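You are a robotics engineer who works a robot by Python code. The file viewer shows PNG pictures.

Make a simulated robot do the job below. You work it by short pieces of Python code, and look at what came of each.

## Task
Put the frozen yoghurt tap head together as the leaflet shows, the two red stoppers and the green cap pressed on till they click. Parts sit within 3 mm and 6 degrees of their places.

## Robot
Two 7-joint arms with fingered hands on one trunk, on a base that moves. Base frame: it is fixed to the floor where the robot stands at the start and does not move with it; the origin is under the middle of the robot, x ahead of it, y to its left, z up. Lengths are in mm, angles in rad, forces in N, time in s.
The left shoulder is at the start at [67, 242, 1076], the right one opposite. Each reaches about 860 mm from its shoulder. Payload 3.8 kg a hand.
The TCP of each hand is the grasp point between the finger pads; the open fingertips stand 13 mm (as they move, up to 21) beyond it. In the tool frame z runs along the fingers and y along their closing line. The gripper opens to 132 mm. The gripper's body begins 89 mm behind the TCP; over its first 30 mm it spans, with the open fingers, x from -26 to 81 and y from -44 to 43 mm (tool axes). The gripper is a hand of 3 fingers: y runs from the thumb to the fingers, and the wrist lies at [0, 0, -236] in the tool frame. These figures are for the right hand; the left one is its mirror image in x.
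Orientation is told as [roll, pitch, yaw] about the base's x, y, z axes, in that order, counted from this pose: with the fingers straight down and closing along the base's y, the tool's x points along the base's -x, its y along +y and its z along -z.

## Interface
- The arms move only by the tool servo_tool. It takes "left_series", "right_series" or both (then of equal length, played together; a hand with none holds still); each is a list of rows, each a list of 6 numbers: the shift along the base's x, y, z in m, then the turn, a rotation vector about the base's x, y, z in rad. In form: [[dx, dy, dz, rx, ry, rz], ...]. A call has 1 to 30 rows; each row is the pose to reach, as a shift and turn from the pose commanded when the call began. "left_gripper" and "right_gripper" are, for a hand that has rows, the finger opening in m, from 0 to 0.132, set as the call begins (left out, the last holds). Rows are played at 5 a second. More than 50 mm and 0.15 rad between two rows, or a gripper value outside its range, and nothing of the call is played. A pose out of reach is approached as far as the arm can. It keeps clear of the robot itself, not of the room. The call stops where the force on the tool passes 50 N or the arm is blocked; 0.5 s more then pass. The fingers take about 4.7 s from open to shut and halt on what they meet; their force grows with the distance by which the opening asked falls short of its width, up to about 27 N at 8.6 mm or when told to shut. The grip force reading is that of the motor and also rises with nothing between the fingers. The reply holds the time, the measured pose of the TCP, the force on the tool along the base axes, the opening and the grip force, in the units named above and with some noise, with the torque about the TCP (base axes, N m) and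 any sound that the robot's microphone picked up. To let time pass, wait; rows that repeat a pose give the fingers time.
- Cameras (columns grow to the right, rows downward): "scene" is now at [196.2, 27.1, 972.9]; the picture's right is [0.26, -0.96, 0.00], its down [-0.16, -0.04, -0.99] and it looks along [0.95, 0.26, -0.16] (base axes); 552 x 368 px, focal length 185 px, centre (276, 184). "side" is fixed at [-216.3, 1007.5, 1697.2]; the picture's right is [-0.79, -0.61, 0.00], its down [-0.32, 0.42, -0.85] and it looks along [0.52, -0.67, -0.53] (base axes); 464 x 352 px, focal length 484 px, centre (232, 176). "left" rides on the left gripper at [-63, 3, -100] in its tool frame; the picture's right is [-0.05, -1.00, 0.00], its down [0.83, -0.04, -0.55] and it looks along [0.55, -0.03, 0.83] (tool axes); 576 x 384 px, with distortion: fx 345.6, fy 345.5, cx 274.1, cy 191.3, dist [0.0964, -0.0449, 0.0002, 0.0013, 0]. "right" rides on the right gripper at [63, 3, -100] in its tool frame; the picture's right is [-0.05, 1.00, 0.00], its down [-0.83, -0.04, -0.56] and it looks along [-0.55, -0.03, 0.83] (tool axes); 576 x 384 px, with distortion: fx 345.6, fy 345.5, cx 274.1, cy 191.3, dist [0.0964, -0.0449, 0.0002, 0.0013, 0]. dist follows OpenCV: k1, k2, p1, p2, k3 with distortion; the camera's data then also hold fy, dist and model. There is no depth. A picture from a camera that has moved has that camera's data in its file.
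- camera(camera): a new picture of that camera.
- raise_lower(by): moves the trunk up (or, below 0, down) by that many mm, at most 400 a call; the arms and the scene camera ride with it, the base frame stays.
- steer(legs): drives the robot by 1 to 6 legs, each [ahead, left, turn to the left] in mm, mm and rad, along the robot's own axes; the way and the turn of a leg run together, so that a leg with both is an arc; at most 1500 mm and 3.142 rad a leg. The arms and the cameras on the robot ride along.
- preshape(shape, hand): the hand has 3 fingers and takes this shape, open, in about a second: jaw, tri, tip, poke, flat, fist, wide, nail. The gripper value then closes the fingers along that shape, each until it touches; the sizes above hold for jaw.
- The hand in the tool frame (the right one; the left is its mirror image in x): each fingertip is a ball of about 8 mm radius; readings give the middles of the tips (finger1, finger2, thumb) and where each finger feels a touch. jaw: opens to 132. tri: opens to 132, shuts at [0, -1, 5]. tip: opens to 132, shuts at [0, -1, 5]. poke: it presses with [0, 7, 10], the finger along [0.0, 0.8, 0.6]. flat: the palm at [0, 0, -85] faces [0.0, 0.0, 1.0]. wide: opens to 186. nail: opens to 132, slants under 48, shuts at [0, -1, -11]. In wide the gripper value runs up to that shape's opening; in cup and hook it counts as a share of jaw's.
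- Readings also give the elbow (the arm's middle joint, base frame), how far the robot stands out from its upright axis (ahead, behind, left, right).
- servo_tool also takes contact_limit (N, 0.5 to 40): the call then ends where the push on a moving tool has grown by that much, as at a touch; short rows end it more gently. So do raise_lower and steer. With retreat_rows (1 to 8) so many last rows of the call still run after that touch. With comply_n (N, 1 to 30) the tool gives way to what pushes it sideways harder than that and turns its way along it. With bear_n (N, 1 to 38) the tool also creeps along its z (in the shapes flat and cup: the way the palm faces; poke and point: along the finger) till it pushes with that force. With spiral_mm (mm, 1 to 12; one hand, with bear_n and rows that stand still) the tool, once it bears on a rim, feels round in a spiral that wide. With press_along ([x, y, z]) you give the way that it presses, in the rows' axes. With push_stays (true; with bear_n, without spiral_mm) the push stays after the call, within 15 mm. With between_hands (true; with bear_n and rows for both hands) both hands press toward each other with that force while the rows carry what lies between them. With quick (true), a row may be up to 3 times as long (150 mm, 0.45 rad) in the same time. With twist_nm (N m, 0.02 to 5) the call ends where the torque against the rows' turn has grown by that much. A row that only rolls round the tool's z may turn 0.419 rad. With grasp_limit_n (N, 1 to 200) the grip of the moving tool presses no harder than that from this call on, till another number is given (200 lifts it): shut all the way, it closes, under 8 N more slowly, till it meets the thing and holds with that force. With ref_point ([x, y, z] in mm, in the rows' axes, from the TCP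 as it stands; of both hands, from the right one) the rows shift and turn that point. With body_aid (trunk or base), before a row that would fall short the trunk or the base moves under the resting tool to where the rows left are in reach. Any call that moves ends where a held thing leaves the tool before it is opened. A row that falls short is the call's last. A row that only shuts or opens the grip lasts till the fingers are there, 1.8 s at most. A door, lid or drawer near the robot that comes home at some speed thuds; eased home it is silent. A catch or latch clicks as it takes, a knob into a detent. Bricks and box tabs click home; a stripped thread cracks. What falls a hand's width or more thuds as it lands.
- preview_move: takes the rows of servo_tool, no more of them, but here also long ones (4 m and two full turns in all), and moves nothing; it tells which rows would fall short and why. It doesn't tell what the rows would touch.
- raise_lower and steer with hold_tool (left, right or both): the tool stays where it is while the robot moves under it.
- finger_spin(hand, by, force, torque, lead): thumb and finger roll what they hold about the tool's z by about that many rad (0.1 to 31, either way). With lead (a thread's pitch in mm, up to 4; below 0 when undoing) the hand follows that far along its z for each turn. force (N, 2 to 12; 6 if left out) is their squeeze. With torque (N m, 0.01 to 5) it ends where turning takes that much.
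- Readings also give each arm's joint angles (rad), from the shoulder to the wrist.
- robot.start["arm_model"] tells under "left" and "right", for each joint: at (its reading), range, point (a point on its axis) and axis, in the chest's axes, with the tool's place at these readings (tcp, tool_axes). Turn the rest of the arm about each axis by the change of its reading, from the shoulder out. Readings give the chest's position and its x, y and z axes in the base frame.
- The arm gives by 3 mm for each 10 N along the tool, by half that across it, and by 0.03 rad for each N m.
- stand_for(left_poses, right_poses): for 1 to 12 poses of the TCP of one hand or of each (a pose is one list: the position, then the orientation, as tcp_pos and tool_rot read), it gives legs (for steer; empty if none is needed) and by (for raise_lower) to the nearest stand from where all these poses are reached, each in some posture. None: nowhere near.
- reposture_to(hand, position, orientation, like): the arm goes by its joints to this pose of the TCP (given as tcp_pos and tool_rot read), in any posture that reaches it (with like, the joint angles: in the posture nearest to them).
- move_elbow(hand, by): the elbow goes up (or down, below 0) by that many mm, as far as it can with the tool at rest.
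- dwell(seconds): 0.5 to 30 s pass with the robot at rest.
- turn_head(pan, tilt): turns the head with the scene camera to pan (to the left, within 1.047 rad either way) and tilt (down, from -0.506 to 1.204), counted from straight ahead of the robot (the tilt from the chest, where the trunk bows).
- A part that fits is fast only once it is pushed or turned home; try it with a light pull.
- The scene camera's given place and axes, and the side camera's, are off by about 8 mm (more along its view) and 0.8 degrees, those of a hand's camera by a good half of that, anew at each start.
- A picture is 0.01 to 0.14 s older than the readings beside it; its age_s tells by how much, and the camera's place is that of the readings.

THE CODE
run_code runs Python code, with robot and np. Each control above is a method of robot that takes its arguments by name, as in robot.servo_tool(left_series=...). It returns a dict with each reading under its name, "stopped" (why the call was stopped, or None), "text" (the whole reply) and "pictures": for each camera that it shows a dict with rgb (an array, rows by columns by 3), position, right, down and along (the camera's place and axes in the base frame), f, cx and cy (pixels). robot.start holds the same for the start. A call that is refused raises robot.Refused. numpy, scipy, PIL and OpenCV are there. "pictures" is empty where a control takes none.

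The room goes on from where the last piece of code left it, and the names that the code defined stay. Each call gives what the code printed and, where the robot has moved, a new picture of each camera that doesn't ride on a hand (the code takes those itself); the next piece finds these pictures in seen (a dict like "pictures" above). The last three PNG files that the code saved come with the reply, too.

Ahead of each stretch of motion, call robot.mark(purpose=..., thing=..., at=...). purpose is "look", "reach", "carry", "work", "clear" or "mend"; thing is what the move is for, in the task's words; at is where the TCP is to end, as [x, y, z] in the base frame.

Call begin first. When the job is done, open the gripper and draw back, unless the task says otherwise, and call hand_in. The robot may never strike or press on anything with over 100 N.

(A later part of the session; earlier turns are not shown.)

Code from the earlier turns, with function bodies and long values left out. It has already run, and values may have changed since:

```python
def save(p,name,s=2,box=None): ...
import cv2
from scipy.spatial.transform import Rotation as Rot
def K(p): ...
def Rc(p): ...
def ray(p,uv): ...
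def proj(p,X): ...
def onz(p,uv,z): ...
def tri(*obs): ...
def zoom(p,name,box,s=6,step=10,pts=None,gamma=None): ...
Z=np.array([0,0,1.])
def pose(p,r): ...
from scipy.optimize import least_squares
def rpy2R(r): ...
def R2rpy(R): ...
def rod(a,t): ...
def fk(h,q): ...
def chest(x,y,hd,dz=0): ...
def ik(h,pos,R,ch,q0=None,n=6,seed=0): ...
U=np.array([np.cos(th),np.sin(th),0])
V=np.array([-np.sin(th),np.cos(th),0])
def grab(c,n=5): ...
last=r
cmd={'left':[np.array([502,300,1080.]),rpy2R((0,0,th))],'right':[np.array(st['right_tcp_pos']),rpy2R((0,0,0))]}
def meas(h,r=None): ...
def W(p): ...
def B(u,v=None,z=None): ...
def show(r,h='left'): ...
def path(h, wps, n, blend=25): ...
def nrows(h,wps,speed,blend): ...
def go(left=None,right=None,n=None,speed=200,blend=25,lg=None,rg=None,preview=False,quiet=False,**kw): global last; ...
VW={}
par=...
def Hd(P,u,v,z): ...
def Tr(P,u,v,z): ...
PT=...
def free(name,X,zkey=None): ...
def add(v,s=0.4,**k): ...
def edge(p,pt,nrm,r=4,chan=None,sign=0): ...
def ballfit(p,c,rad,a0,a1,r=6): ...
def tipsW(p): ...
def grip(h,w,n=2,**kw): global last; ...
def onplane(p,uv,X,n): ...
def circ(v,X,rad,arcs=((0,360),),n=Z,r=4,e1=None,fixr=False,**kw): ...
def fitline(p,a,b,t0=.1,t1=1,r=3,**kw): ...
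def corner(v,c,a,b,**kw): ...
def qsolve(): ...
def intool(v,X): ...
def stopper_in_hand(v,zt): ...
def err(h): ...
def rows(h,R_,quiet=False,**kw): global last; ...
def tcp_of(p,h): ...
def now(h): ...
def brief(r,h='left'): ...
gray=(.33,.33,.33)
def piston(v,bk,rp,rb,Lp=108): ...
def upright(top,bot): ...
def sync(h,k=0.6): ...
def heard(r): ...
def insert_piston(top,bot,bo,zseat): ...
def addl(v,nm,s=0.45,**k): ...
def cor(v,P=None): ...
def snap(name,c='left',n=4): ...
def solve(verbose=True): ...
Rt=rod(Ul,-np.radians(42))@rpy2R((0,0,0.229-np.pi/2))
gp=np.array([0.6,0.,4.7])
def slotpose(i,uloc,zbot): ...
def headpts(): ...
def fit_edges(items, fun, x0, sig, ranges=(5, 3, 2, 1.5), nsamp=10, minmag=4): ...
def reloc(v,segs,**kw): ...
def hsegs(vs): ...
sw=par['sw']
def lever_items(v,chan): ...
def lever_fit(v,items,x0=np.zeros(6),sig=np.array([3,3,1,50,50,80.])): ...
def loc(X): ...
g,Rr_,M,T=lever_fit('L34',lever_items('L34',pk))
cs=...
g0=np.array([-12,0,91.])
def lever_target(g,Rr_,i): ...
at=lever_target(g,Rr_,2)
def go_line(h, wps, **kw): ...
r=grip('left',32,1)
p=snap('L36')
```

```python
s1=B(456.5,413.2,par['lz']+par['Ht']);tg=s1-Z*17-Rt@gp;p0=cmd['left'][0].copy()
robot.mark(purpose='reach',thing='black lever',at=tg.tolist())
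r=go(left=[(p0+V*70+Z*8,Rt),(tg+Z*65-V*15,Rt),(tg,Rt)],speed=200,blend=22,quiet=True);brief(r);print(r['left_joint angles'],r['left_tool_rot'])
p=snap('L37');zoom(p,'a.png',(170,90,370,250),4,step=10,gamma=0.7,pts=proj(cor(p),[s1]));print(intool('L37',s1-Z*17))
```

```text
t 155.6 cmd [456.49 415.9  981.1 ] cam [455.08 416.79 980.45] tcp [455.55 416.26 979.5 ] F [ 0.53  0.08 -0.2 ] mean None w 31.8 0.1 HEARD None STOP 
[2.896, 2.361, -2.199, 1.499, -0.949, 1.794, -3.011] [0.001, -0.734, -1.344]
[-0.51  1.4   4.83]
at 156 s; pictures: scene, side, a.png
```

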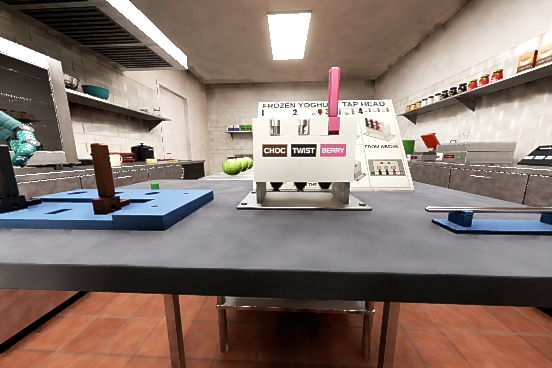

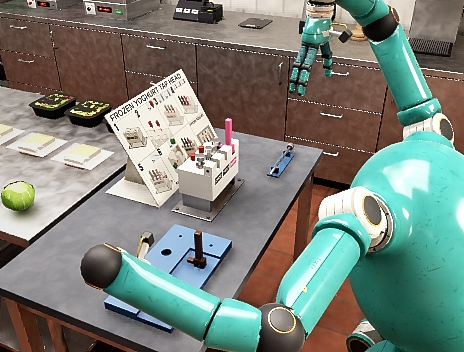

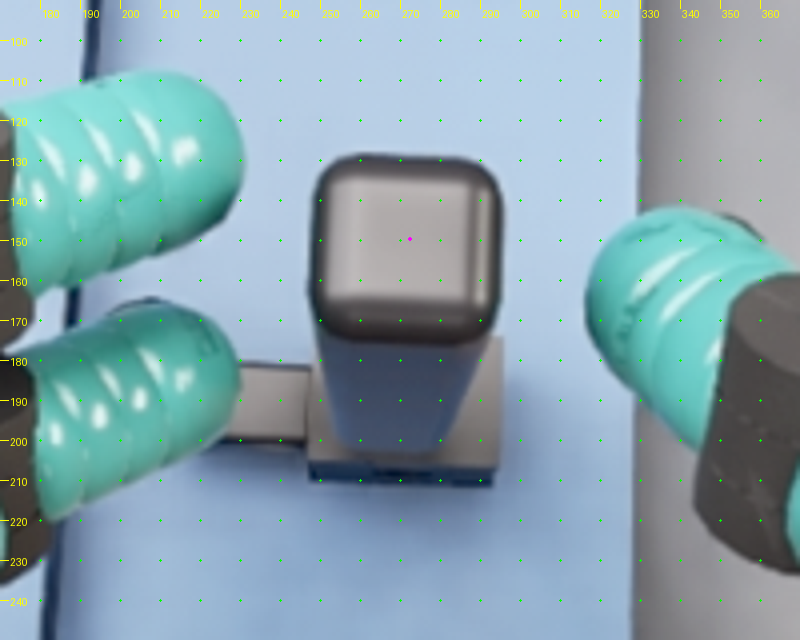

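```python
r=rows('left',[U*1.0]*2,left_gripper=0,grasp_limit_n=14,quiet=True)
r=grip('left',0,1)
assert 10.5<r['left_grip_width']<16 and abs(r['left_moment'][2])<0.06
tg=slotpose(1,12,1046)+U*1.0;p0=cmd['left'][0].copy()
robot.mark(purpose='carry',thing='black lever',at=slotpose(1,26,1009.7).tolist())
r=go(left=[(p0+Z*50,Rt),(B(505,275,1135),Rt),(B(524,90,1152),Rt),(tg+Z*8+V*25,Rt),(tg,Rt)],speed=170,blend=24)
p=snap('L38')
zoom(p,'a.png',(170,60,370,384),3.5,step=10,pts=proj(cor(p),headpts()),gamma=0.9)
```

```text
t 157.2 stopped: None
  left uvz [456.65 416.11 981.1 ] rot [0.003, -0.731, -1.344] F(uvz) [-0.25  0.26  0.8 ] M [ 0.01 -0.01 -0.02] w 12.3 gf 14.2
   tips [[-12.0, 14.5, 4.5], [12.0, 14.6, 4.5], [-0.4, -12.3, 4.1]] q [2.896, 2.358, -2.201, 1.496, -0.949, 1.792, -3.012]
  >> left_mean force : [0.2, -0.23, -0.19]
  >> left_touch : [[-9.9, 9.3, 4.2], [10.4, 9.7, 5.0], [0.1, -6.5, 4.2]]
  >> right_mean force : [-0.29, -0.22, 0.07]
  >> left joints allow a turn about the tool's z of : [0.0, -6.283]
t 162.7 stopped: None
  left uvz [ 530.98  -43.05 1139.  ] rot [0.003, -0.732, -1.343] F(uvz) [-0.55 -0.59 -1.  ] M [ 0.01 -0.    0.  ] w 11.7 gf 13.7
   tips [[-12.0, 14.5, 4.5], [12.0, 14.6, 4.5], [0.3, -13.1, 4.3]] q [2.569, 1.325, -1.724, 1.676, -0.667, 1.04, -2.154]
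  >> left_touch : [[-10.3, 10.0, 4.0], [11.3, 9.3, 5.0], [-0.5, -5.8, 4.8]]
  >> left joints allow a turn about the tool's z of : [1.047, -5.411]
at 163 s; pictures: scene, side, a.png
```

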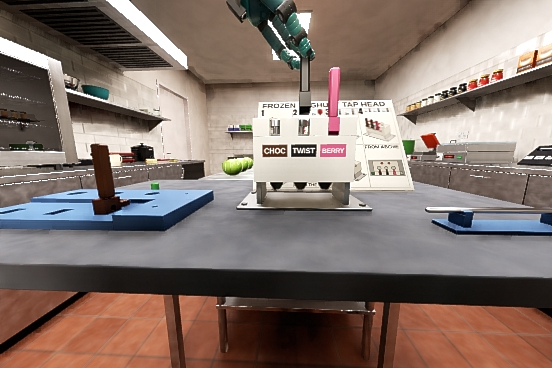

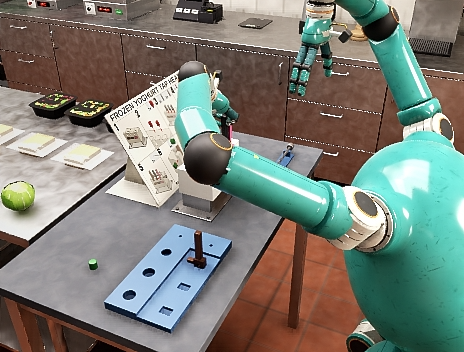

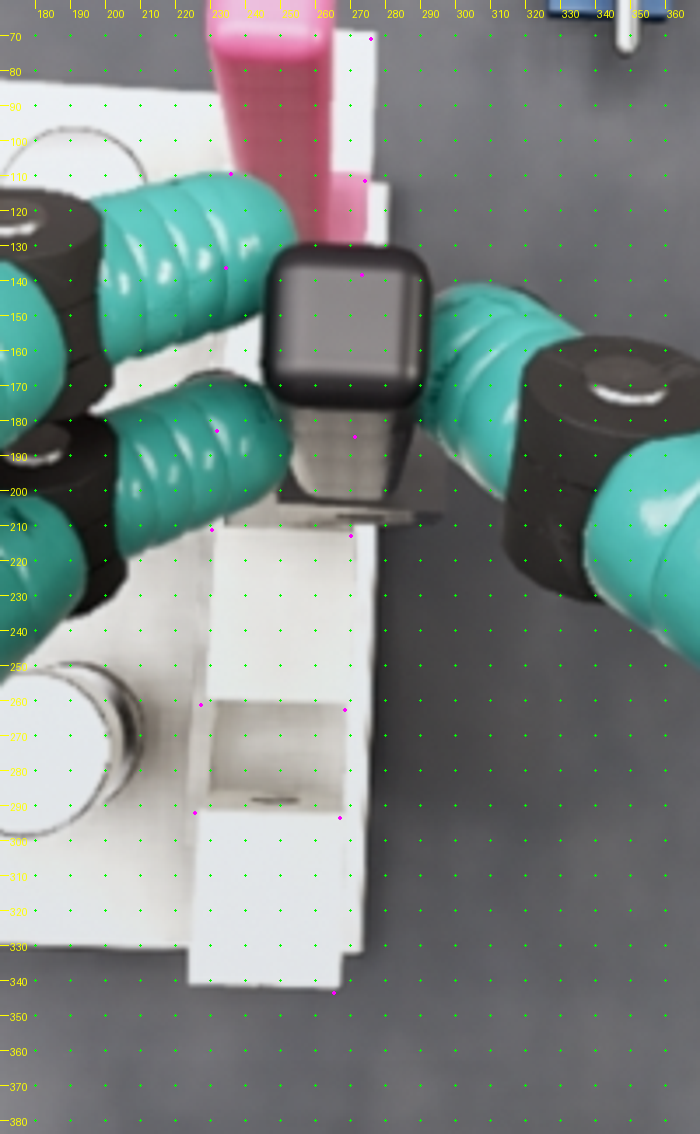

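```python
hw=par['hw']
reloc('L38',hsegs([(sw,-1),(50-sw,1),(50+sw,-1),(hw,1)])+[((par['pu'],20,par['zp']),(par['pu'],110,par['zp']),dict(chan=gray,sign=-1,out=-U)),((0,-85,par['zt']),(0,-62,par['zt']),dict(chan=gray,sign=-1,out=-U)),((35,-hw,par['zb']),(90,-hw,par['zb']),dict(chan=gray,sign=-1,out=-V))],ranges=(4,2,1.5))
def dark_items(v,chan=gray):
    k=lambda o,**kw:dict(chan=chan,sign=1,out=o,**kw)
    zt=105.5
    return [(v,(-15,-8,zt),(-9,-8,zt),k((0,-1,0))),(v,(-4,-4,zt),(-4,4,zt),k((1,0,0))),(v,(-20,-4,zt),(-20,4,zt),k((-1,0,0))),
            (v,(-26,1,29.5),(-26,8,29.5),k((-1,0,0))),(v,(0,5.5,29.5),(0,8,29.5),k((1,0,0))),(v,(-1,9,29.5),(-22,9,29.5),k((0,1,0))),(v,(-2,9,0),(-16,9,0),k((0,1,0),rmax=1.5,w=0.5))]
g,Rr_,M,T=lever_fit('L38',dark_items('L38'),x0=np.array([2.3,0,1,-20,0,10.]))
zoom(VW['L38'],'a.png',(220,120,320,230),7,pts=np.r_[proj(cor('L38'),np.r_[T(cs),headpts()]),np.concatenate([m[2][m[4]>0] for m in M])],gamma=0.8)
```

```text
med res [ 0.33  0.44  0.24  0.01 -0.12  0.   -0.06] n [10, 10, 6, 10, 10, 10, 10]
  reloc L38 [-0.63  0.48  0.35 -1.99 -2.87  0.51]
  med res [-0.02  0.1   0.01   nan -0.06 -0.02  0.15] n [10, 10, 10, 0, 10, 9, 4]
  x [  2.78   0.08  -0.48  -3.51  41.69 -20.17] rot err (uvz, mrad) [ -2.93  41.43 -21.03] back-bottom local [  12.11   -0.5  1044.7 ]
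at 163 s; pictures: a.png
```

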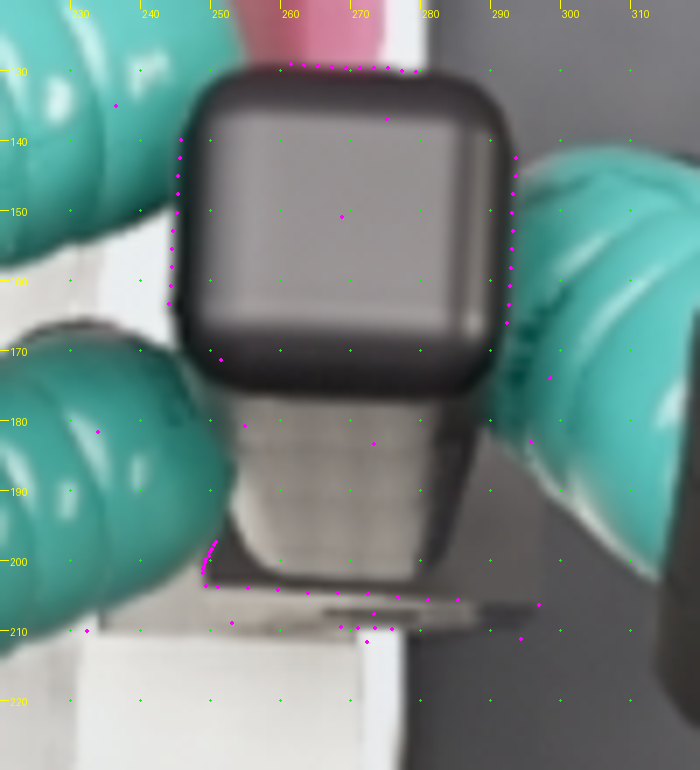

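```python
at=lever_target(g,Rr_,1)
def seat_lever(at,name,zlow=1007):
    r=go_line('left',[at(12,1042.5),at(12,zlow)],speed=25,blend=1.5,contact_limit=2.5)
    zb_=zlow+cmd['left'][0][2]-at(12,zlow)[0][2];print('foot at',zb_)
    if zb_<1014:
        r=go_line('left',[at(15,zb_+1.5),at(27.3,zb_+1.5)],speed=15,blend=1,contact_limit=2.5)
    return zb_
zb_=seat_lever(at,'black')
p=snap('L39');zoom(p,'a.png',(170,90,340,300),4.5,step=10,gamma=0.9)
zoom(snap('S39','scene'),'c.png',(280,70,350,150),7)
```

```text
t 164.5 cmd [ 525.37  -43.35 1132.8 ] cam [ 523.93  -41.94 1133.97] tcp [ 524.55  -41.58 1132.8 ] F [ 0.61 -0.04  0.3 ] mean None w 11.8 13.9 HEARD None STOP stopped in row 7 (left hand): the force on the tool changed by as much as was asked; the c
foot at 1037.017064648441
at 164 s; pictures: scene, side, a.png, c.png
```

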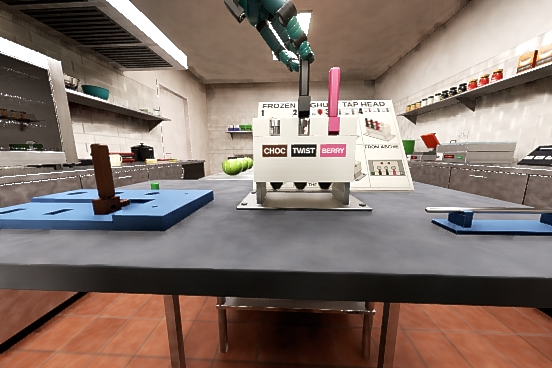

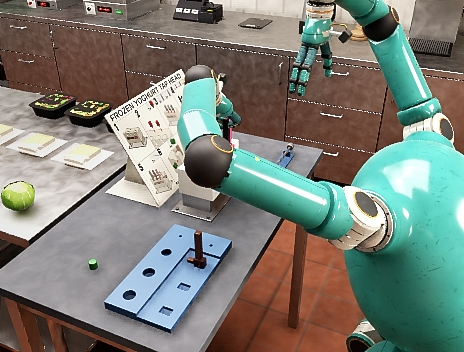

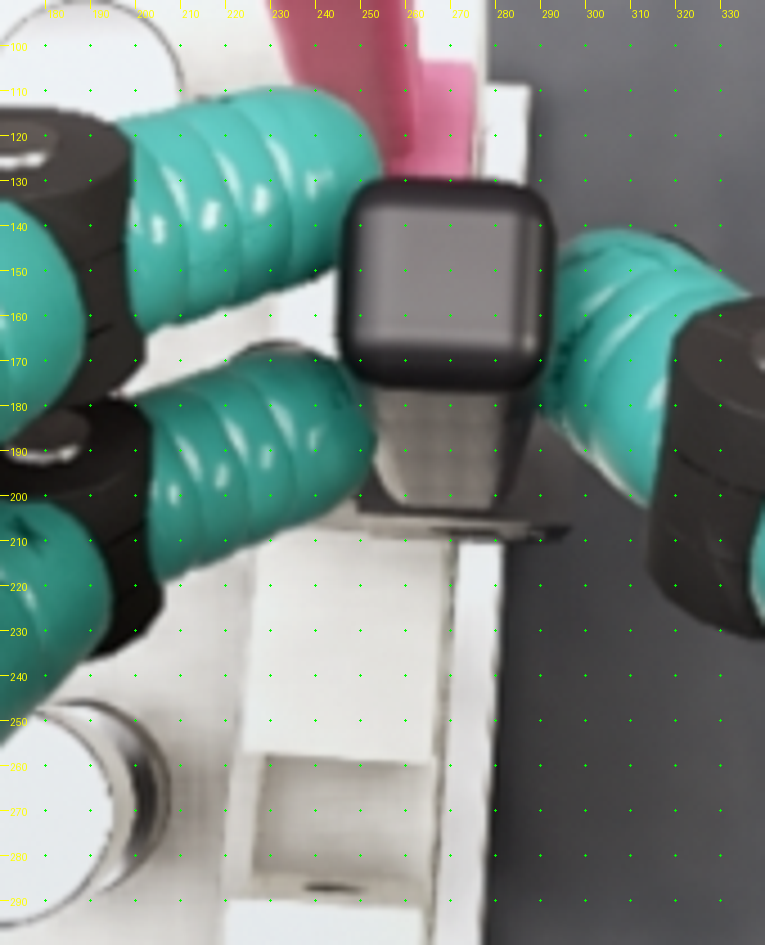

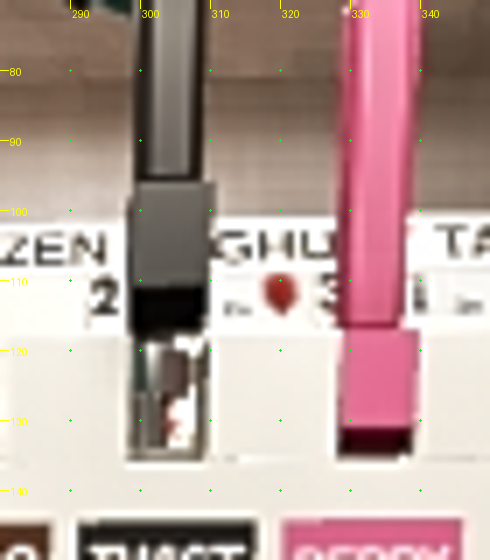

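```python
at0=at
at=lambda u,z,dv=0: at0(u,z,dv-1.15)
r=go_line('left',[at(12,1038.3),at(12,1005.5)],speed=22,blend=0.5,contact_limit=2.5)
zb_=1005.5+cmd['left'][0][2]-at(12,1005.5)[0][2];print('foot at',zb_)
if zb_<1014:
    r=go_line('left',[at(15,zb_+1.5),at(28,zb_+1.5)],speed=15,blend=1,contact_limit=2.5)
p=snap('L40');zoom(p,'a.png',(170,90,340,300),4.5,step=10,gamma=0.9)
zoom(snap('S40','scene'),'c.png',(280,70,350,150),7)
```

```text
t 167.6 cmd [ 525.37  -44.5  1104.  ] cam [ 526.53  -44.31 1103.48] tcp [ 525.29  -43.7  1104.  ] F [0.14 0.17 1.2 ] mean None w 11.6 13.9 HEARD None STOP stopped in row 12 (left hand): the force on the tool changed by as much as was asked; the 
foot at 1008.2170646484408
t 169.7 cmd [ 541.37  -44.39 1105.5 ] cam [ 540.28  -43.33 1104.3 ] tcp [ 539.76  -42.8  1104.4 ] F [-0.96  0.73 -0.1 ] mean None w 11.7 13.8 HEARD None STOP
at 170 s; pictures: scene, side, a.png, c.png
```

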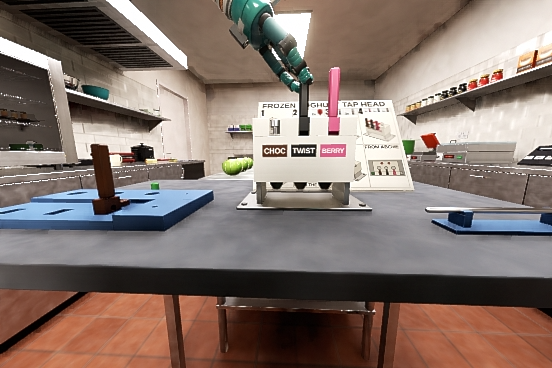

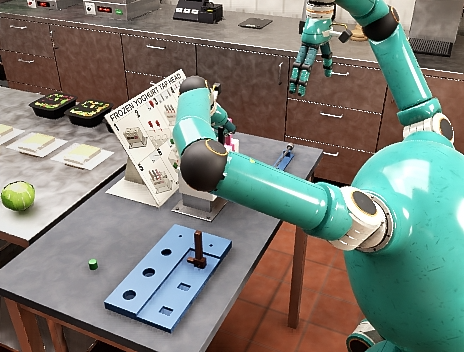

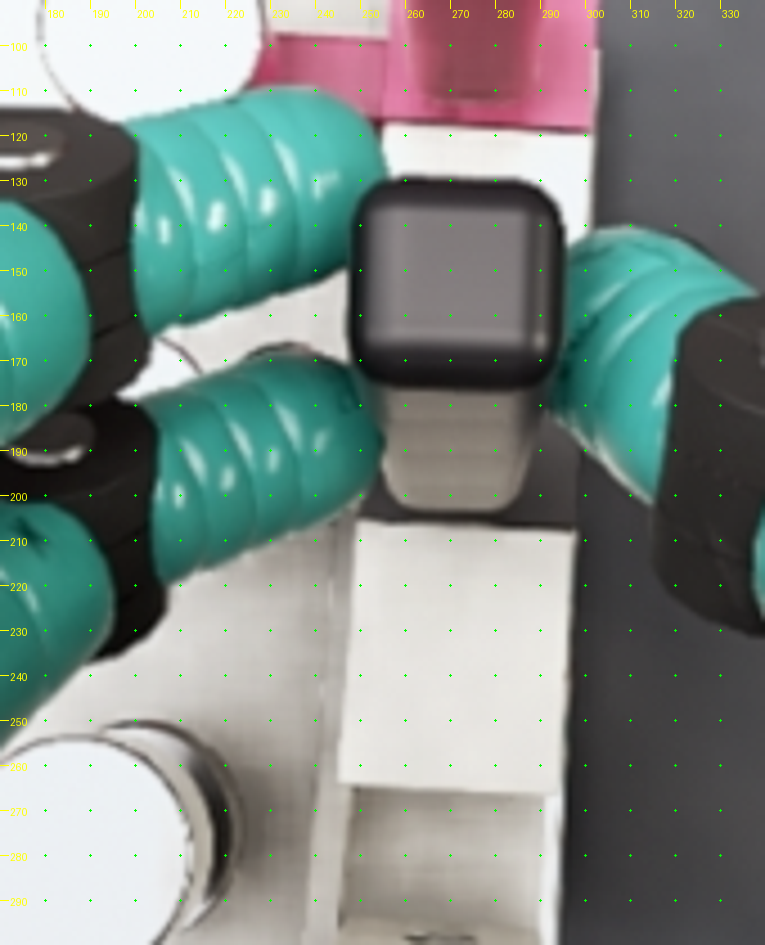

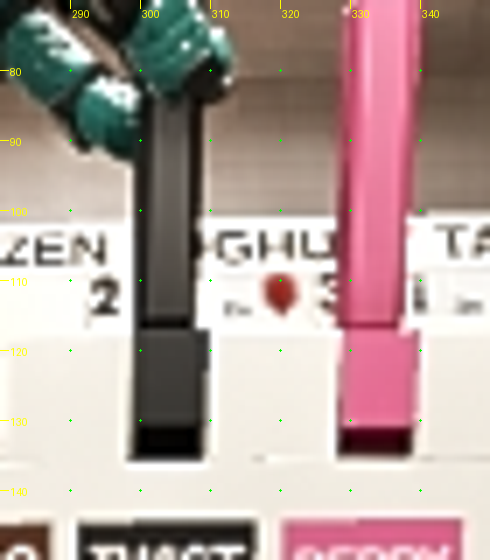

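```python
robot.mark(purpose='clear',thing='black lever',at=(cmd['left'][0]+V*70).tolist())
r=grip('left',32,1);heard(r);sync('left')
p=snap('L41');zoom(p,'b.png',(200,90,340,270),4,step=10,gamma=0.8)
s1=B(458.3,253.3,par['lz']+par['Ht']);tg=s1-Z*17-Rt@gp+U*0.7;p0=cmd['left'][0].copy()
robot.mark(purpose='reach',thing='brown lever',at=tg.tolist())
r=go(left=[(p0+V*110+Z*0,Rt),(tg+Z*70-V*10,Rt),(tg,Rt)],speed=190,blend=22,quiet=True);brief(r)
p=snap('L42');zoom(p,'a.png',(170,90,370,250),4,step=10,gamma=0.7,pts=proj(cor(p),[s1]));print(intool('L42',s1-Z*17))
```

```text
t 170.9 stopped: None
  left uvz [ 539.97  -42.75 1104.5 ] rot [0.053, -0.728, -1.358] F(uvz) [-0.68 -1.18 -0.4 ] M [ 0.01  0.01 -0.02] w 30.3 gf 0.0
   tips [[-12.1, 24.0, 4.8], [11.2, 24.0, 5.0], [-0.4, -25.2, 6.0]] q [2.505, 1.34, -1.724, 1.744, -0.754, 0.941, -2.138]
  >> left_mean force : [-0.15, -0.16, -0.06]
  >> right_mean force : [0.21, -0.08, 0.0]
  >> left joints allow a turn about the tool's z of : [1.047, -5.585]
sync [-1.29  2.14 -1.14] [ 1.48  2.35 -1.83]
t 174.5 cmd [458.99 256.   981.1 ] cam [458.23 256.9  980.81] tcp [459.6  255.09 982.  ] F [-0.21 -1.8  -0.5 ] mean None w 30.7 0.0 HEARD None STOP 
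[-0.28  0.06  5.09]
at 175 s; pictures: scene, side, b.png, a.png
```

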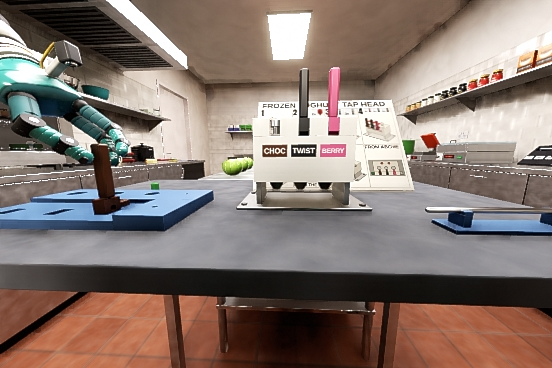

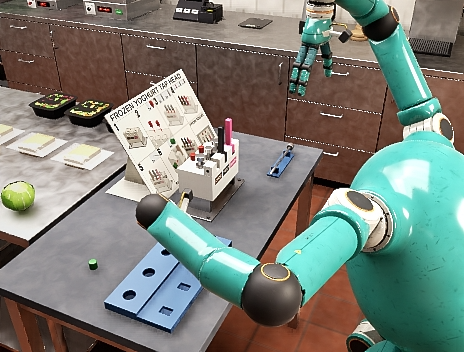

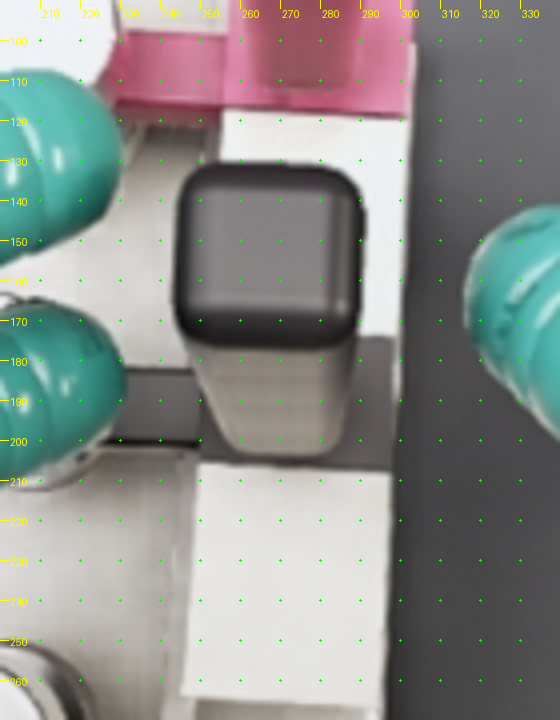

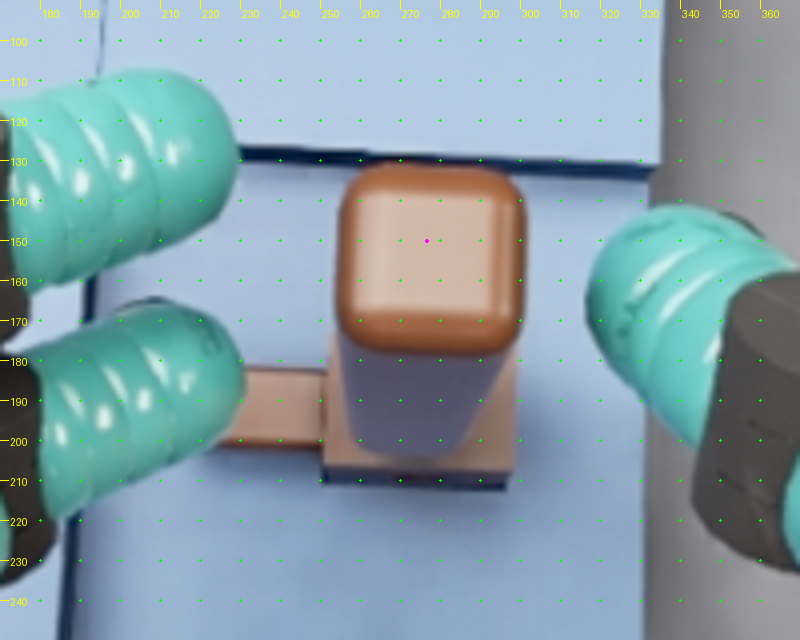

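```python
r=rows('left',[-U*0.7+V*0.3]*2,left_gripper=0,grasp_limit_n=14,quiet=True)
r=grip('left',0,1)
assert 10.5<r['left_grip_width']<16 and abs(r['left_moment'][2])<0.06
tg=slotpose(0,12,1046.5);p0=cmd['left'][0].copy()
robot.mark(purpose='carry',thing='brown lever',at=slotpose(0,26,1009.7).tolist())
r=go(left=[(p0+Z*50,Rt),(B(520,110,1152),Rt),(tg+Z*8+V*25,Rt),(tg,Rt)],speed=160,blend=24,quiet=True);brief(r)
p=snap('L43')
reloc('L43',hsegs([(50+sw,-1),(hw,1)])+[((par['pu'],70,par['zp']),(par['pu'],110,par['zp']),dict(chan=gray,sign=-1,out=-U)),((0,-38,par['zt']),(0,-12,par['zt']),dict(chan=gray,sign=-1,out=-U,w=0)),((35,hw,par['zb']),(55,hw,par['zb']),dict(chan=gray,sign=-1,out=V,w=0))],ranges=(3,2,1.5))
g,Rr_,M,T=lever_fit('L43',dark_items('L43',(-.2,.3,.9)),x0=np.array([0,0,0.5,-10,0,0.]))
zoom(VW['L43'],'a.png',(200,110,320,300),6,pts=np.r_[proj(cor('L43'),np.r_[T(cs),headpts()]),np.concatenate([m[2][m[4]>0] for m in M])],gamma=1.1)
```

```text
t 176.5 stopped: None
  left uvz [459.67 254.97 982.2 ] rot [0.0, -0.732, -1.339] F(uvz) [-1.15  0.37 -0.7 ] M [-0.02 -0.01 -0.02] w 11.9 gf 14.2
   tips [[-12.2, 14.2, 4.7], [12.4, 15.6, 5.2], [-0.2, -13.3, 4.2]] q [2.32, 2.178, -1.881, 1.986, -0.719, 1.236, -2.789]
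  >> left_mean force : [0.08, 0.09, -0.15]
  >> left_touch : [[-9.4, 9.2, 3.1], [11.7, 9.2, 4.7], [-0.1, -7.2, 3.6]]
  >> right_mean force : [0.19, 0.12, 0.48]
  >> left joints allow a turn about the tool's z of : [0.175, -5.934]
t 180.2 cmd [ 528.12    6.61 1141.39] cam [ 528.58    5.86 1140.76] tcp [ 529.52    4.37 1141.  ] F [-0.04 -0.19 -0.9 ] mean None w 12.6 14.0 HEARD None STOP 
  med res [ 0.14  1.3  -0.06   nan   nan] n [10, 2, 10, 0, 0]
  reloc L43 [-0.79 -0.39 -0.75  0.29 -1.13  0.17]
  med res [-0.1    nan  0.16  0.18  0.03  0.1   0.22] n [10, 0, 8, 3, 9, 9, 5]
  x [  0.31   0.72   0.28 -16.35  -1.1   -0.83] rot err (uvz, mrad) [-18.42   0.87  -1.61] back-bottom local [  12.67   48.22 1046.15]
at 180 s; pictures: scene, side, a.png
```

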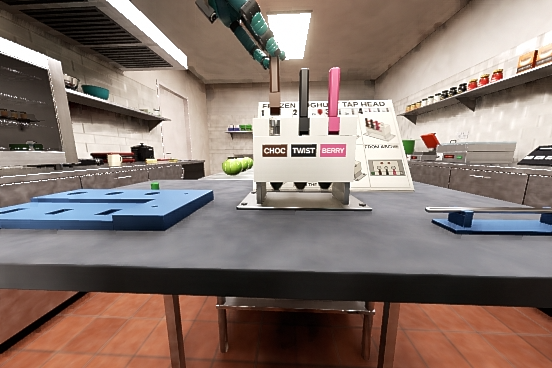

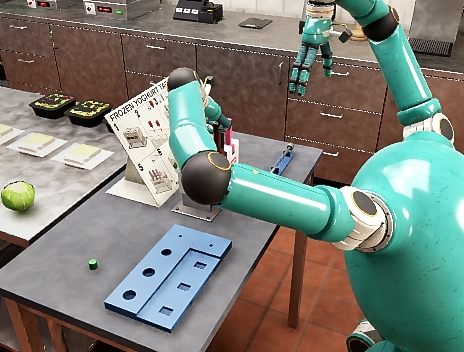

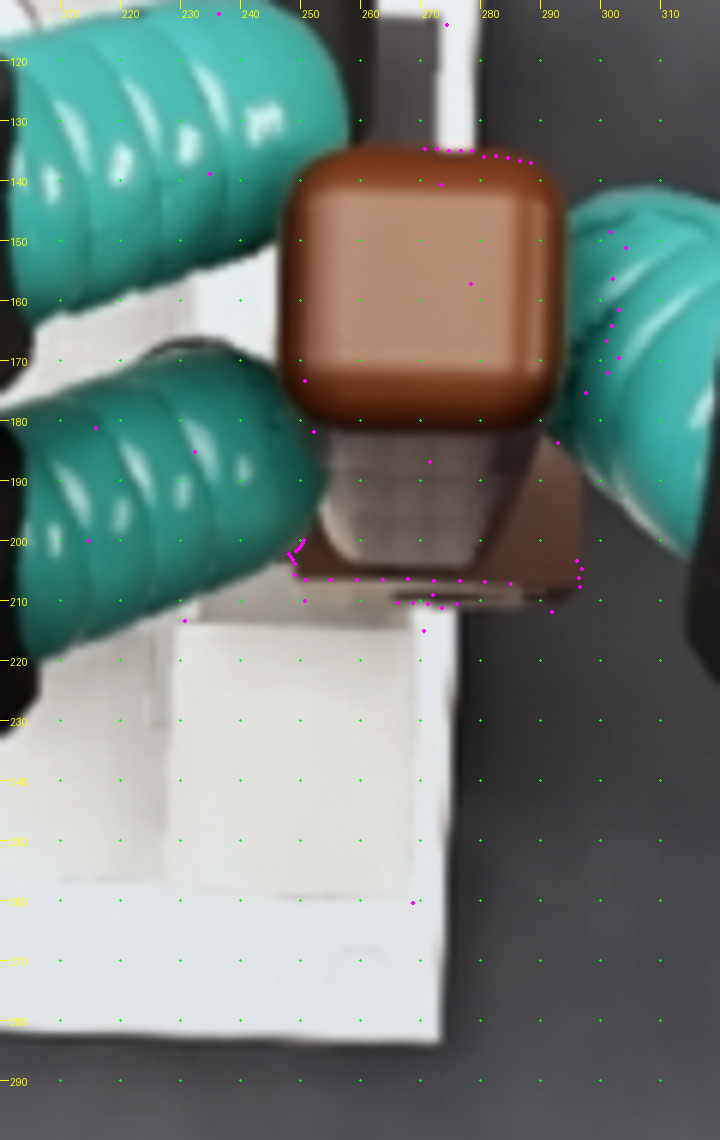

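```python
g,Rr_,M,T=lever_fit('L43',dark_items('L43',(-.2,.3,.9)),x0=np.array([2.3,0.7,0.5,-18,35,0.]))
print(proj(cor('L43'),T(np.array([[-12,0,108.]]))))
assert abs(proj(cor('L43'),T(np.array([[-12,0,108.]])))[0,0]-270.5)<1.5
at1=lever_target(g,Rr_,0)
at=lambda u,z,dv=0: at1(u,z,dv-0.7)   # the hand drifted left by about 1 mm in both earlier descents
zb_=seat_lever(at,'brown',zlow=1006)
p=snap('L44');zoom(p,'a.png',(170,90,340,300),4.5,step=10,gamma=0.9)
zoom(snap('S44','scene'),'c.png',(250,70,350,150),6)
```

```text
med res [ 0.01  0.08  0.11 -0.13 -0.05 -0.05  0.31] n [10, 10, 10, 3, 10, 9, 5]
  x [  2.46   0.3   -0.77 -11.48  33.02   5.62] rot err (uvz, mrad) [-13.56  34.99   4.88] back-bottom local [  11.72   48.32 1044.73]
[[270.16 156.27]]
t 182.0 cmd [ 525.09    6.32 1134.6 ] cam [ 524.97    4.99 1134.47] tcp [ 525.98    5.49 1134.6 ] F [-0.5   0.52  1.3 ] mean None w 10.9 13.9 HEARD None STOP stopped in row 6 (left hand): the force on the tool changed by as much as was asked; the c
foot at 1038.2639078803104
at 182 s; pictures: scene, side, a.png, c.png
```

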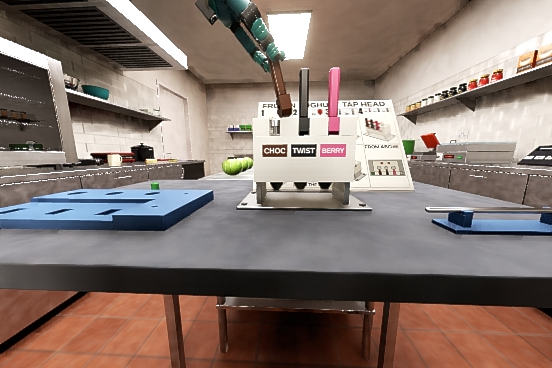

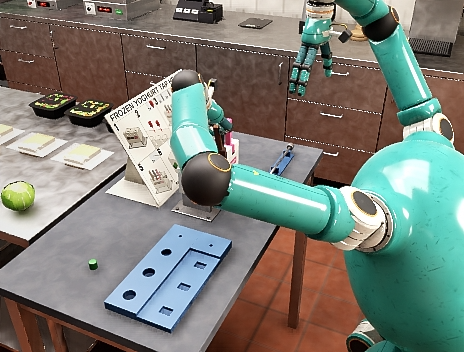

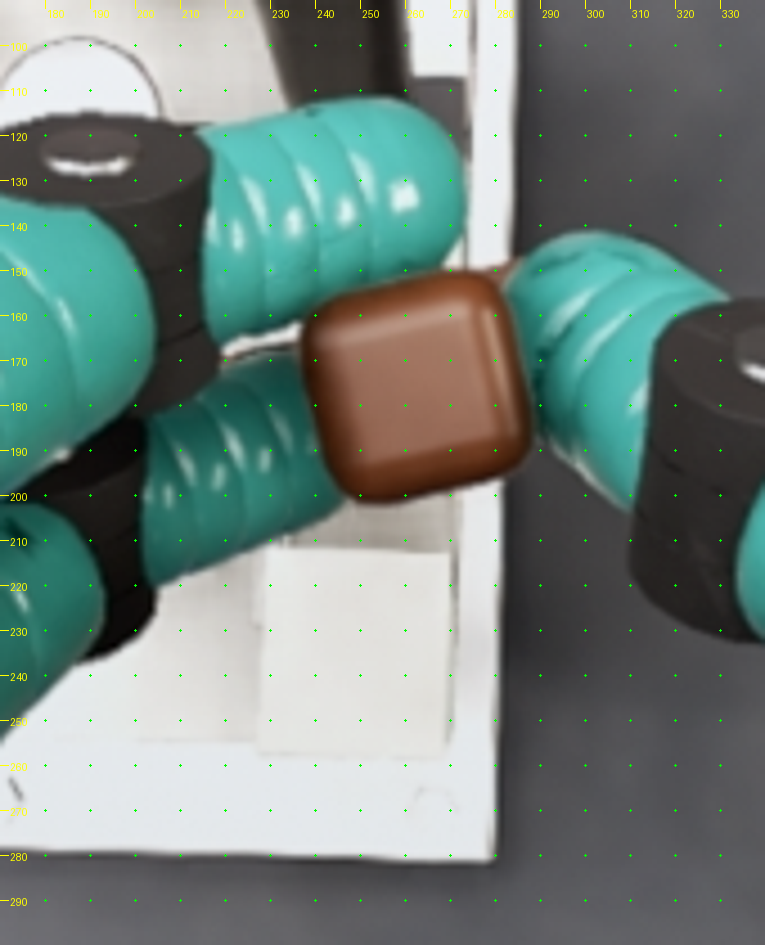

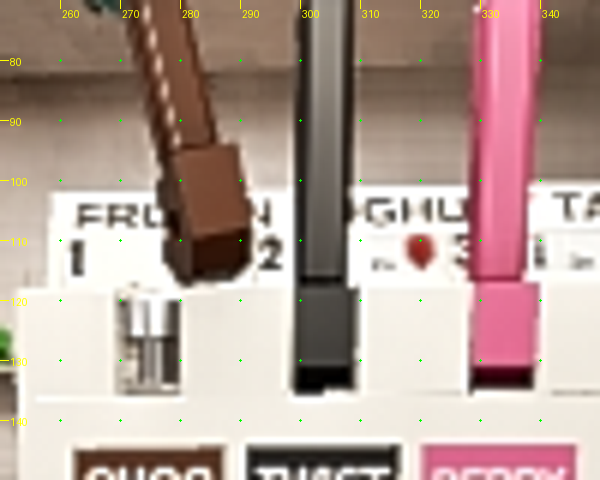

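```python
show(last)
p=snap('R44','right');zoom(p,'a.png',(310,185,420,310),8)
zoom(VW['S44'],'b.png',(245,35,315,125),10)
```

```text
t 182.0 stopped: stopped in row 6 (left hand): the force on the tool changed by as much as was asked; the commanded pose now lies on the row's line, as far along as the tool got
  left uvz [ 525.98    5.49 1134.6 ] rot [0.046, -0.719, -1.378] F(uvz) [-0.5   0.52  1.3 ] M [ 0.02 -0.03  0.  ] w 10.9 gf 13.9
   tips [[-12.2, 7.7, 2.5], [11.8, 14.8, 4.3], [-0.3, -11.4, 3.0]] q [2.519, 1.461, -1.655, 1.754, -0.723, 1.098, -2.18]
  >> left_touch : [[-5.9, 12.3, -4.1], [9.3, 9.7, 4.8], [1.8, -5.1, 3.6]]
  >> left joints allow a turn about the tool's z of : [0.873, -5.411]
  >> stopped in row 6 (left hand) : the force on the tool changed by as much as was asked; the commanded pose now lies on the row's line, as far along as the tool got
at 182 s; pictures: a.png, b.png
```

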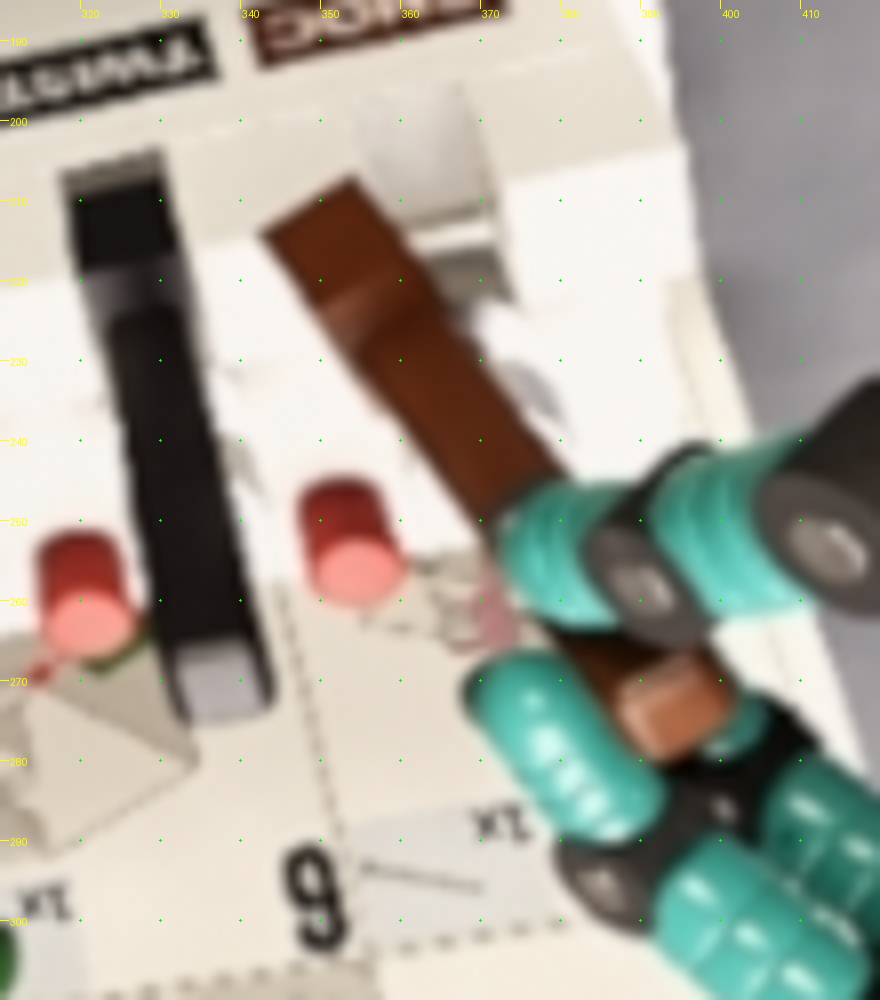

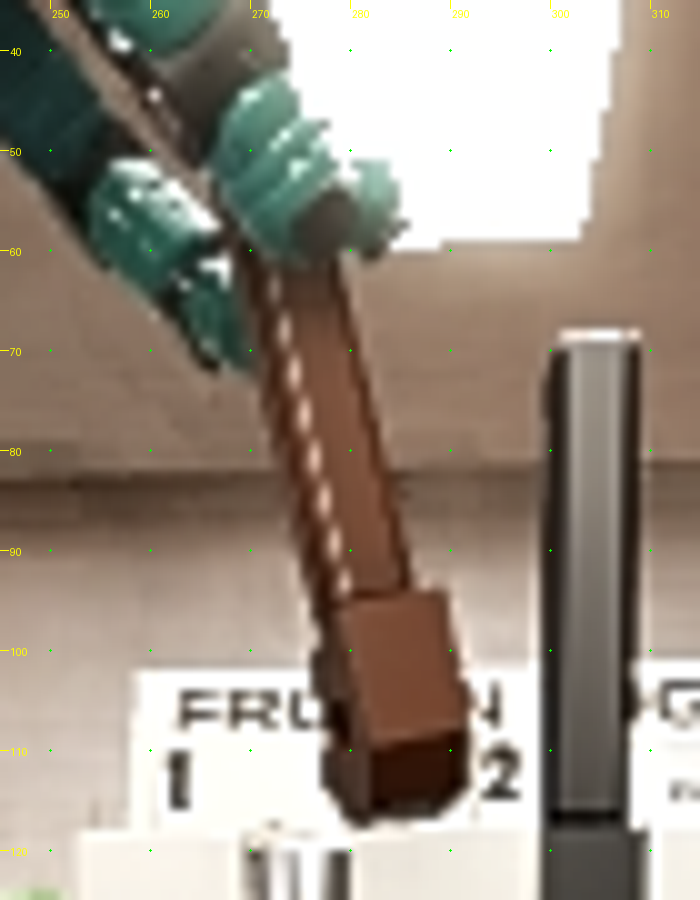

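```python
def reloc_by_match(v,v0,pts,hs=7):
    # relocate view v from patches around known world points in the calibrated view v0
    a=cv2.cvtColor(VW[v0]['rgb'],cv2.COLOR_RGB2GRAY);b=cv2.cvtColor(VW[v]['rgb'],cv2.COLOR_RGB2GRAY)
    for i in range(6): par[v+'.'+str(i)]=0.
    q0=(proj(cor(v0),pts)-.5).astype(np.float32);q1=(proj(cor(v),pts)-.5).astype(np.float32)
    q1,ok,_=cv2.calcOpticalFlowPyrLK(a,b,q0,q1,winSize=(2*hs+1,2*hs+1),maxLevel=0,flags=cv2.OPTFLOW_USE_INITIAL_FLOW)
    def f(x):
        P=dict(par);P.update({v+'.'+str(i):x[i] for i in range(6)})
        return np.r_[((proj(cor(v,P),pts)-.5-q1)*ok/0.2).ravel(),x/np.array([1,1,1,2,2,2])]
    s=least_squares(f,np.zeros(6),loss='soft_l1');par.update({v+'.'+str(i):float(s.x[i]) for i in range(6)});print('  match',v,s.x,np.abs(s.fun[:-6]).mean()*.2)
FP=np.array([PT[k](par) for k in('chocTL','chocBL','berryTR','berryBR','plateFL','plateFR','botFR')]+[Hd(par,0,s*25,par['lz0']) for s in(1,-1)])
reloc_by_match('R44','R0',FP);reloc_by_match('S44','S0',FP)
def lever_pts_fit(v,obs,x0):
    T,R=VW[v]['tcp'];G=T+R@gp;Rl0=R@Rt.T@rod(Z,0.229)
    def pose(x): return G+B(x[:3]),Rot.from_rotvec(B(x[3:])/1000).as_matrix()@Rl0
    def f(x):
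        g,Rr_=pose(x);return np.concatenate([(proj(cor(vv),g+Rr_@(np.array(X)-g0))[0]-uv)/s for vv,X,uv,s in obs])
    s=least_squares(f,x0,x_scale=[1,1,1,20,20,20]);print(s.x,s.fun);return s.x
obs=[('R44',(-26,9,7),(354,206.8),.5),('R44',(-26,-9,7),(342,214.3),.5),('R44',(-12,0,108),(394.5,274),1),('S44',(-26,-9,29.5),(289.5,94),.6),('S44',(-26,9,29.5),(279,95),.6),('S44',(-26,-9,7),(292,107.5),.6),('S44',(-26,9,7),(281.7,109.7),.6),
     ('L44',(-12,0,105.5),(262.7,176),.5),('L44',(-4,0,105.5),(238.7,180.3),1),('L44',(-20,0,105.5),(287,171.5),1)]
x=lever_pts_fit('L44',obs,np.array([3,3,0,-220,0,200.]))
def top_items(v,chan):
    k=lambda o,**kw:dict(chan=chan,sign=-1,out=o,**kw);zt=105.5
    return [(v,(-15.5,-8,zt),(-8.5,-8,zt),k((0,-1,0))),(v,(-4,-4,zt),(-4,4,zt),k((1,0,0))),(v,(-20,-4,zt),(-20,4,zt),k((-1,0,0))),(v,(-15.5,8,zt),(-8.5,8,zt),k((0,1,0)))]
def front_items(v,w=1):
    k=lambda o,**kw:dict(chan=gray,sign=1,out=o,w=w,rmax=2,**kw)
    return [(v,(-26,-9,9),(-26,-9,27),k((0,-1,0))),(v,(-26,9,9),(-26,9,20),k((0,1,0))),(v,(-26,-6,7),(-26,6,7),k((0,0,-1))),(v,(-17.5,-8,40),(-17.5,-8,68),k((0,-1,0))),(v,(-17.5,8,45),(-17.5,8,68),k((0,1,0)))]
br=(1,-.6,-.6)
g,Rr_,M,T=lever_fit('L44',top_items('L44',br)+front_items('R44'),x0=x,sig=np.array([3,3,2,80,80,100.]))
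```

```text
match R44 [-0.08 -0.16 -1.05 -0.67 -0.42 -0.44] 0.22465826467165095
  match S44 [ 0.07 -0.06 -0.02 -0.04 -0.08 -0.46] 0.06810214707086319
[   3.66    3.75    1.44 -255.91   63.08  227.77] [ 1.18 -0.01  0.13 -0.14 -0.46 -0.52  0.08 -1.22 -0.25  0.7   1.22  0.1   0.79  0.19  0.03 -0.04 -0.05  0.41 -0.13 -0.29]
  med res [ 0.12 -0.    0.   -0.    0.25  0.19  0.    0.37  0.5 ] n [10, 10, 10, 10, 10, 10, 10, 10, 10]
  x [   4.13    3.42   -1.27 -252.14   42.28  250.83] rot err (uvz, mrad) [-233.89   10.45  248.37] back-bottom local [  14.29   33.72 1040.26]
at 182 s; pictures: none, as the robot has not moved
```

```python
def lever_target(g,Rr_,i,v):
    Rw=rod(Z,par['th']);dR=Rw@Rr_.T;c0,R0_=cmd['left'][0].copy(),cmd['left'][1].copy();off=g-VW[v]['tcp'][0]
    def at(u,zb,dv=0):
        gt=Hd(par,u,(1-i)*par['sp']+dv,zb)+Rw@g0
        return (c0+(gt-g)+off-dR@off,dR@R0_)
    return at
at=lever_target(g,Rr_,0,'L44');rel=(VW['L44']['tcp'][1].T@(g-VW['L44']['tcp'][0]),VW['L44']['tcp'][1].T@Rr_)
robot.mark(purpose='mend',thing='brown lever',at=at(12,1045)[0].tolist())
r=go(left=[(cmd['left'][0]+Z*6,cmd['left'][1]),at(12,1044.5)],speed=40,n=8,blend=3)
def refit(v,vr,rel):
    T,R=VW[v]['tcp'];G=T+R@gp;Rl0=R@Rt.T@rod(Z,0.229)
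    x=np.r_[W(T+R@rel[0]-G),W(Rot.from_matrix(R@rel[1]@Rl0.T).as_rotvec())*1000]
    reloc_by_match(vr,'R0',FP)
    return lever_fit(v,top_items(v,br)+front_items(vr),x0=x,sig=np.array([3,3,2,80,80,100.]))
p=snap('L45');snap('R45','right');snap('S45','scene')
g,Rr_,M,T=refit('L45','R45',rel)
zoom(p,'a.png',(190,100,330,290),5,pts=proj(cor(p),np.r_[T(cs),headpts()]))
zoom(VW['R45'],'b.png',(310,185,420,300),8,pts=np.r_[proj(cor('R45'),np.r_[T(cs),headpts()]),np.concatenate([m[2][m[4]>0] for m in M[4:]])])
```

```text
t 183.9 stopped: None
  left uvz [ 524.19    4.36 1140.2 ] rot [0.017, -0.487, -1.611] F(uvz) [-0.23  0.36  0.  ] M [-0.01  0.02  0.  ] w 10.1 gf 14.2
   tips [[-12.3, 9.7, 4.4], [11.8, 14.8, 4.3], [-0.3, -11.4, 3.0]] q [2.536, 1.258, -1.623, 1.503, -0.723, 1.44, -2.372]
  >> left_touch : [[-6.1, 12.1, -2.8], [10.2, 10.0, 5.6], [2.3, -3.8, 3.1]]
  >> left joints allow a turn about the tool's z of : [0.698, -5.585]
  match R45 [-0.03 -0.14 -0.59 -0.49 -0.21 -0.52] 0.12725435770147284
  med res [ 0.01 -0.07 -0.13  0.11  0.15  0.23  0.01  0.51  0.24] n [10, 10, 10, 10, 10, 10, 10, 10, 10]
  x [   5.04    2.59   -0.94 -233.32   65.44  274.68] rot err (uvz, mrad) [ 6.29 21.79 11.75] back-bottom local [  11.52   50.44 1043.84]
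at 184 s; pictures: scene, side, a.png, b.png
```

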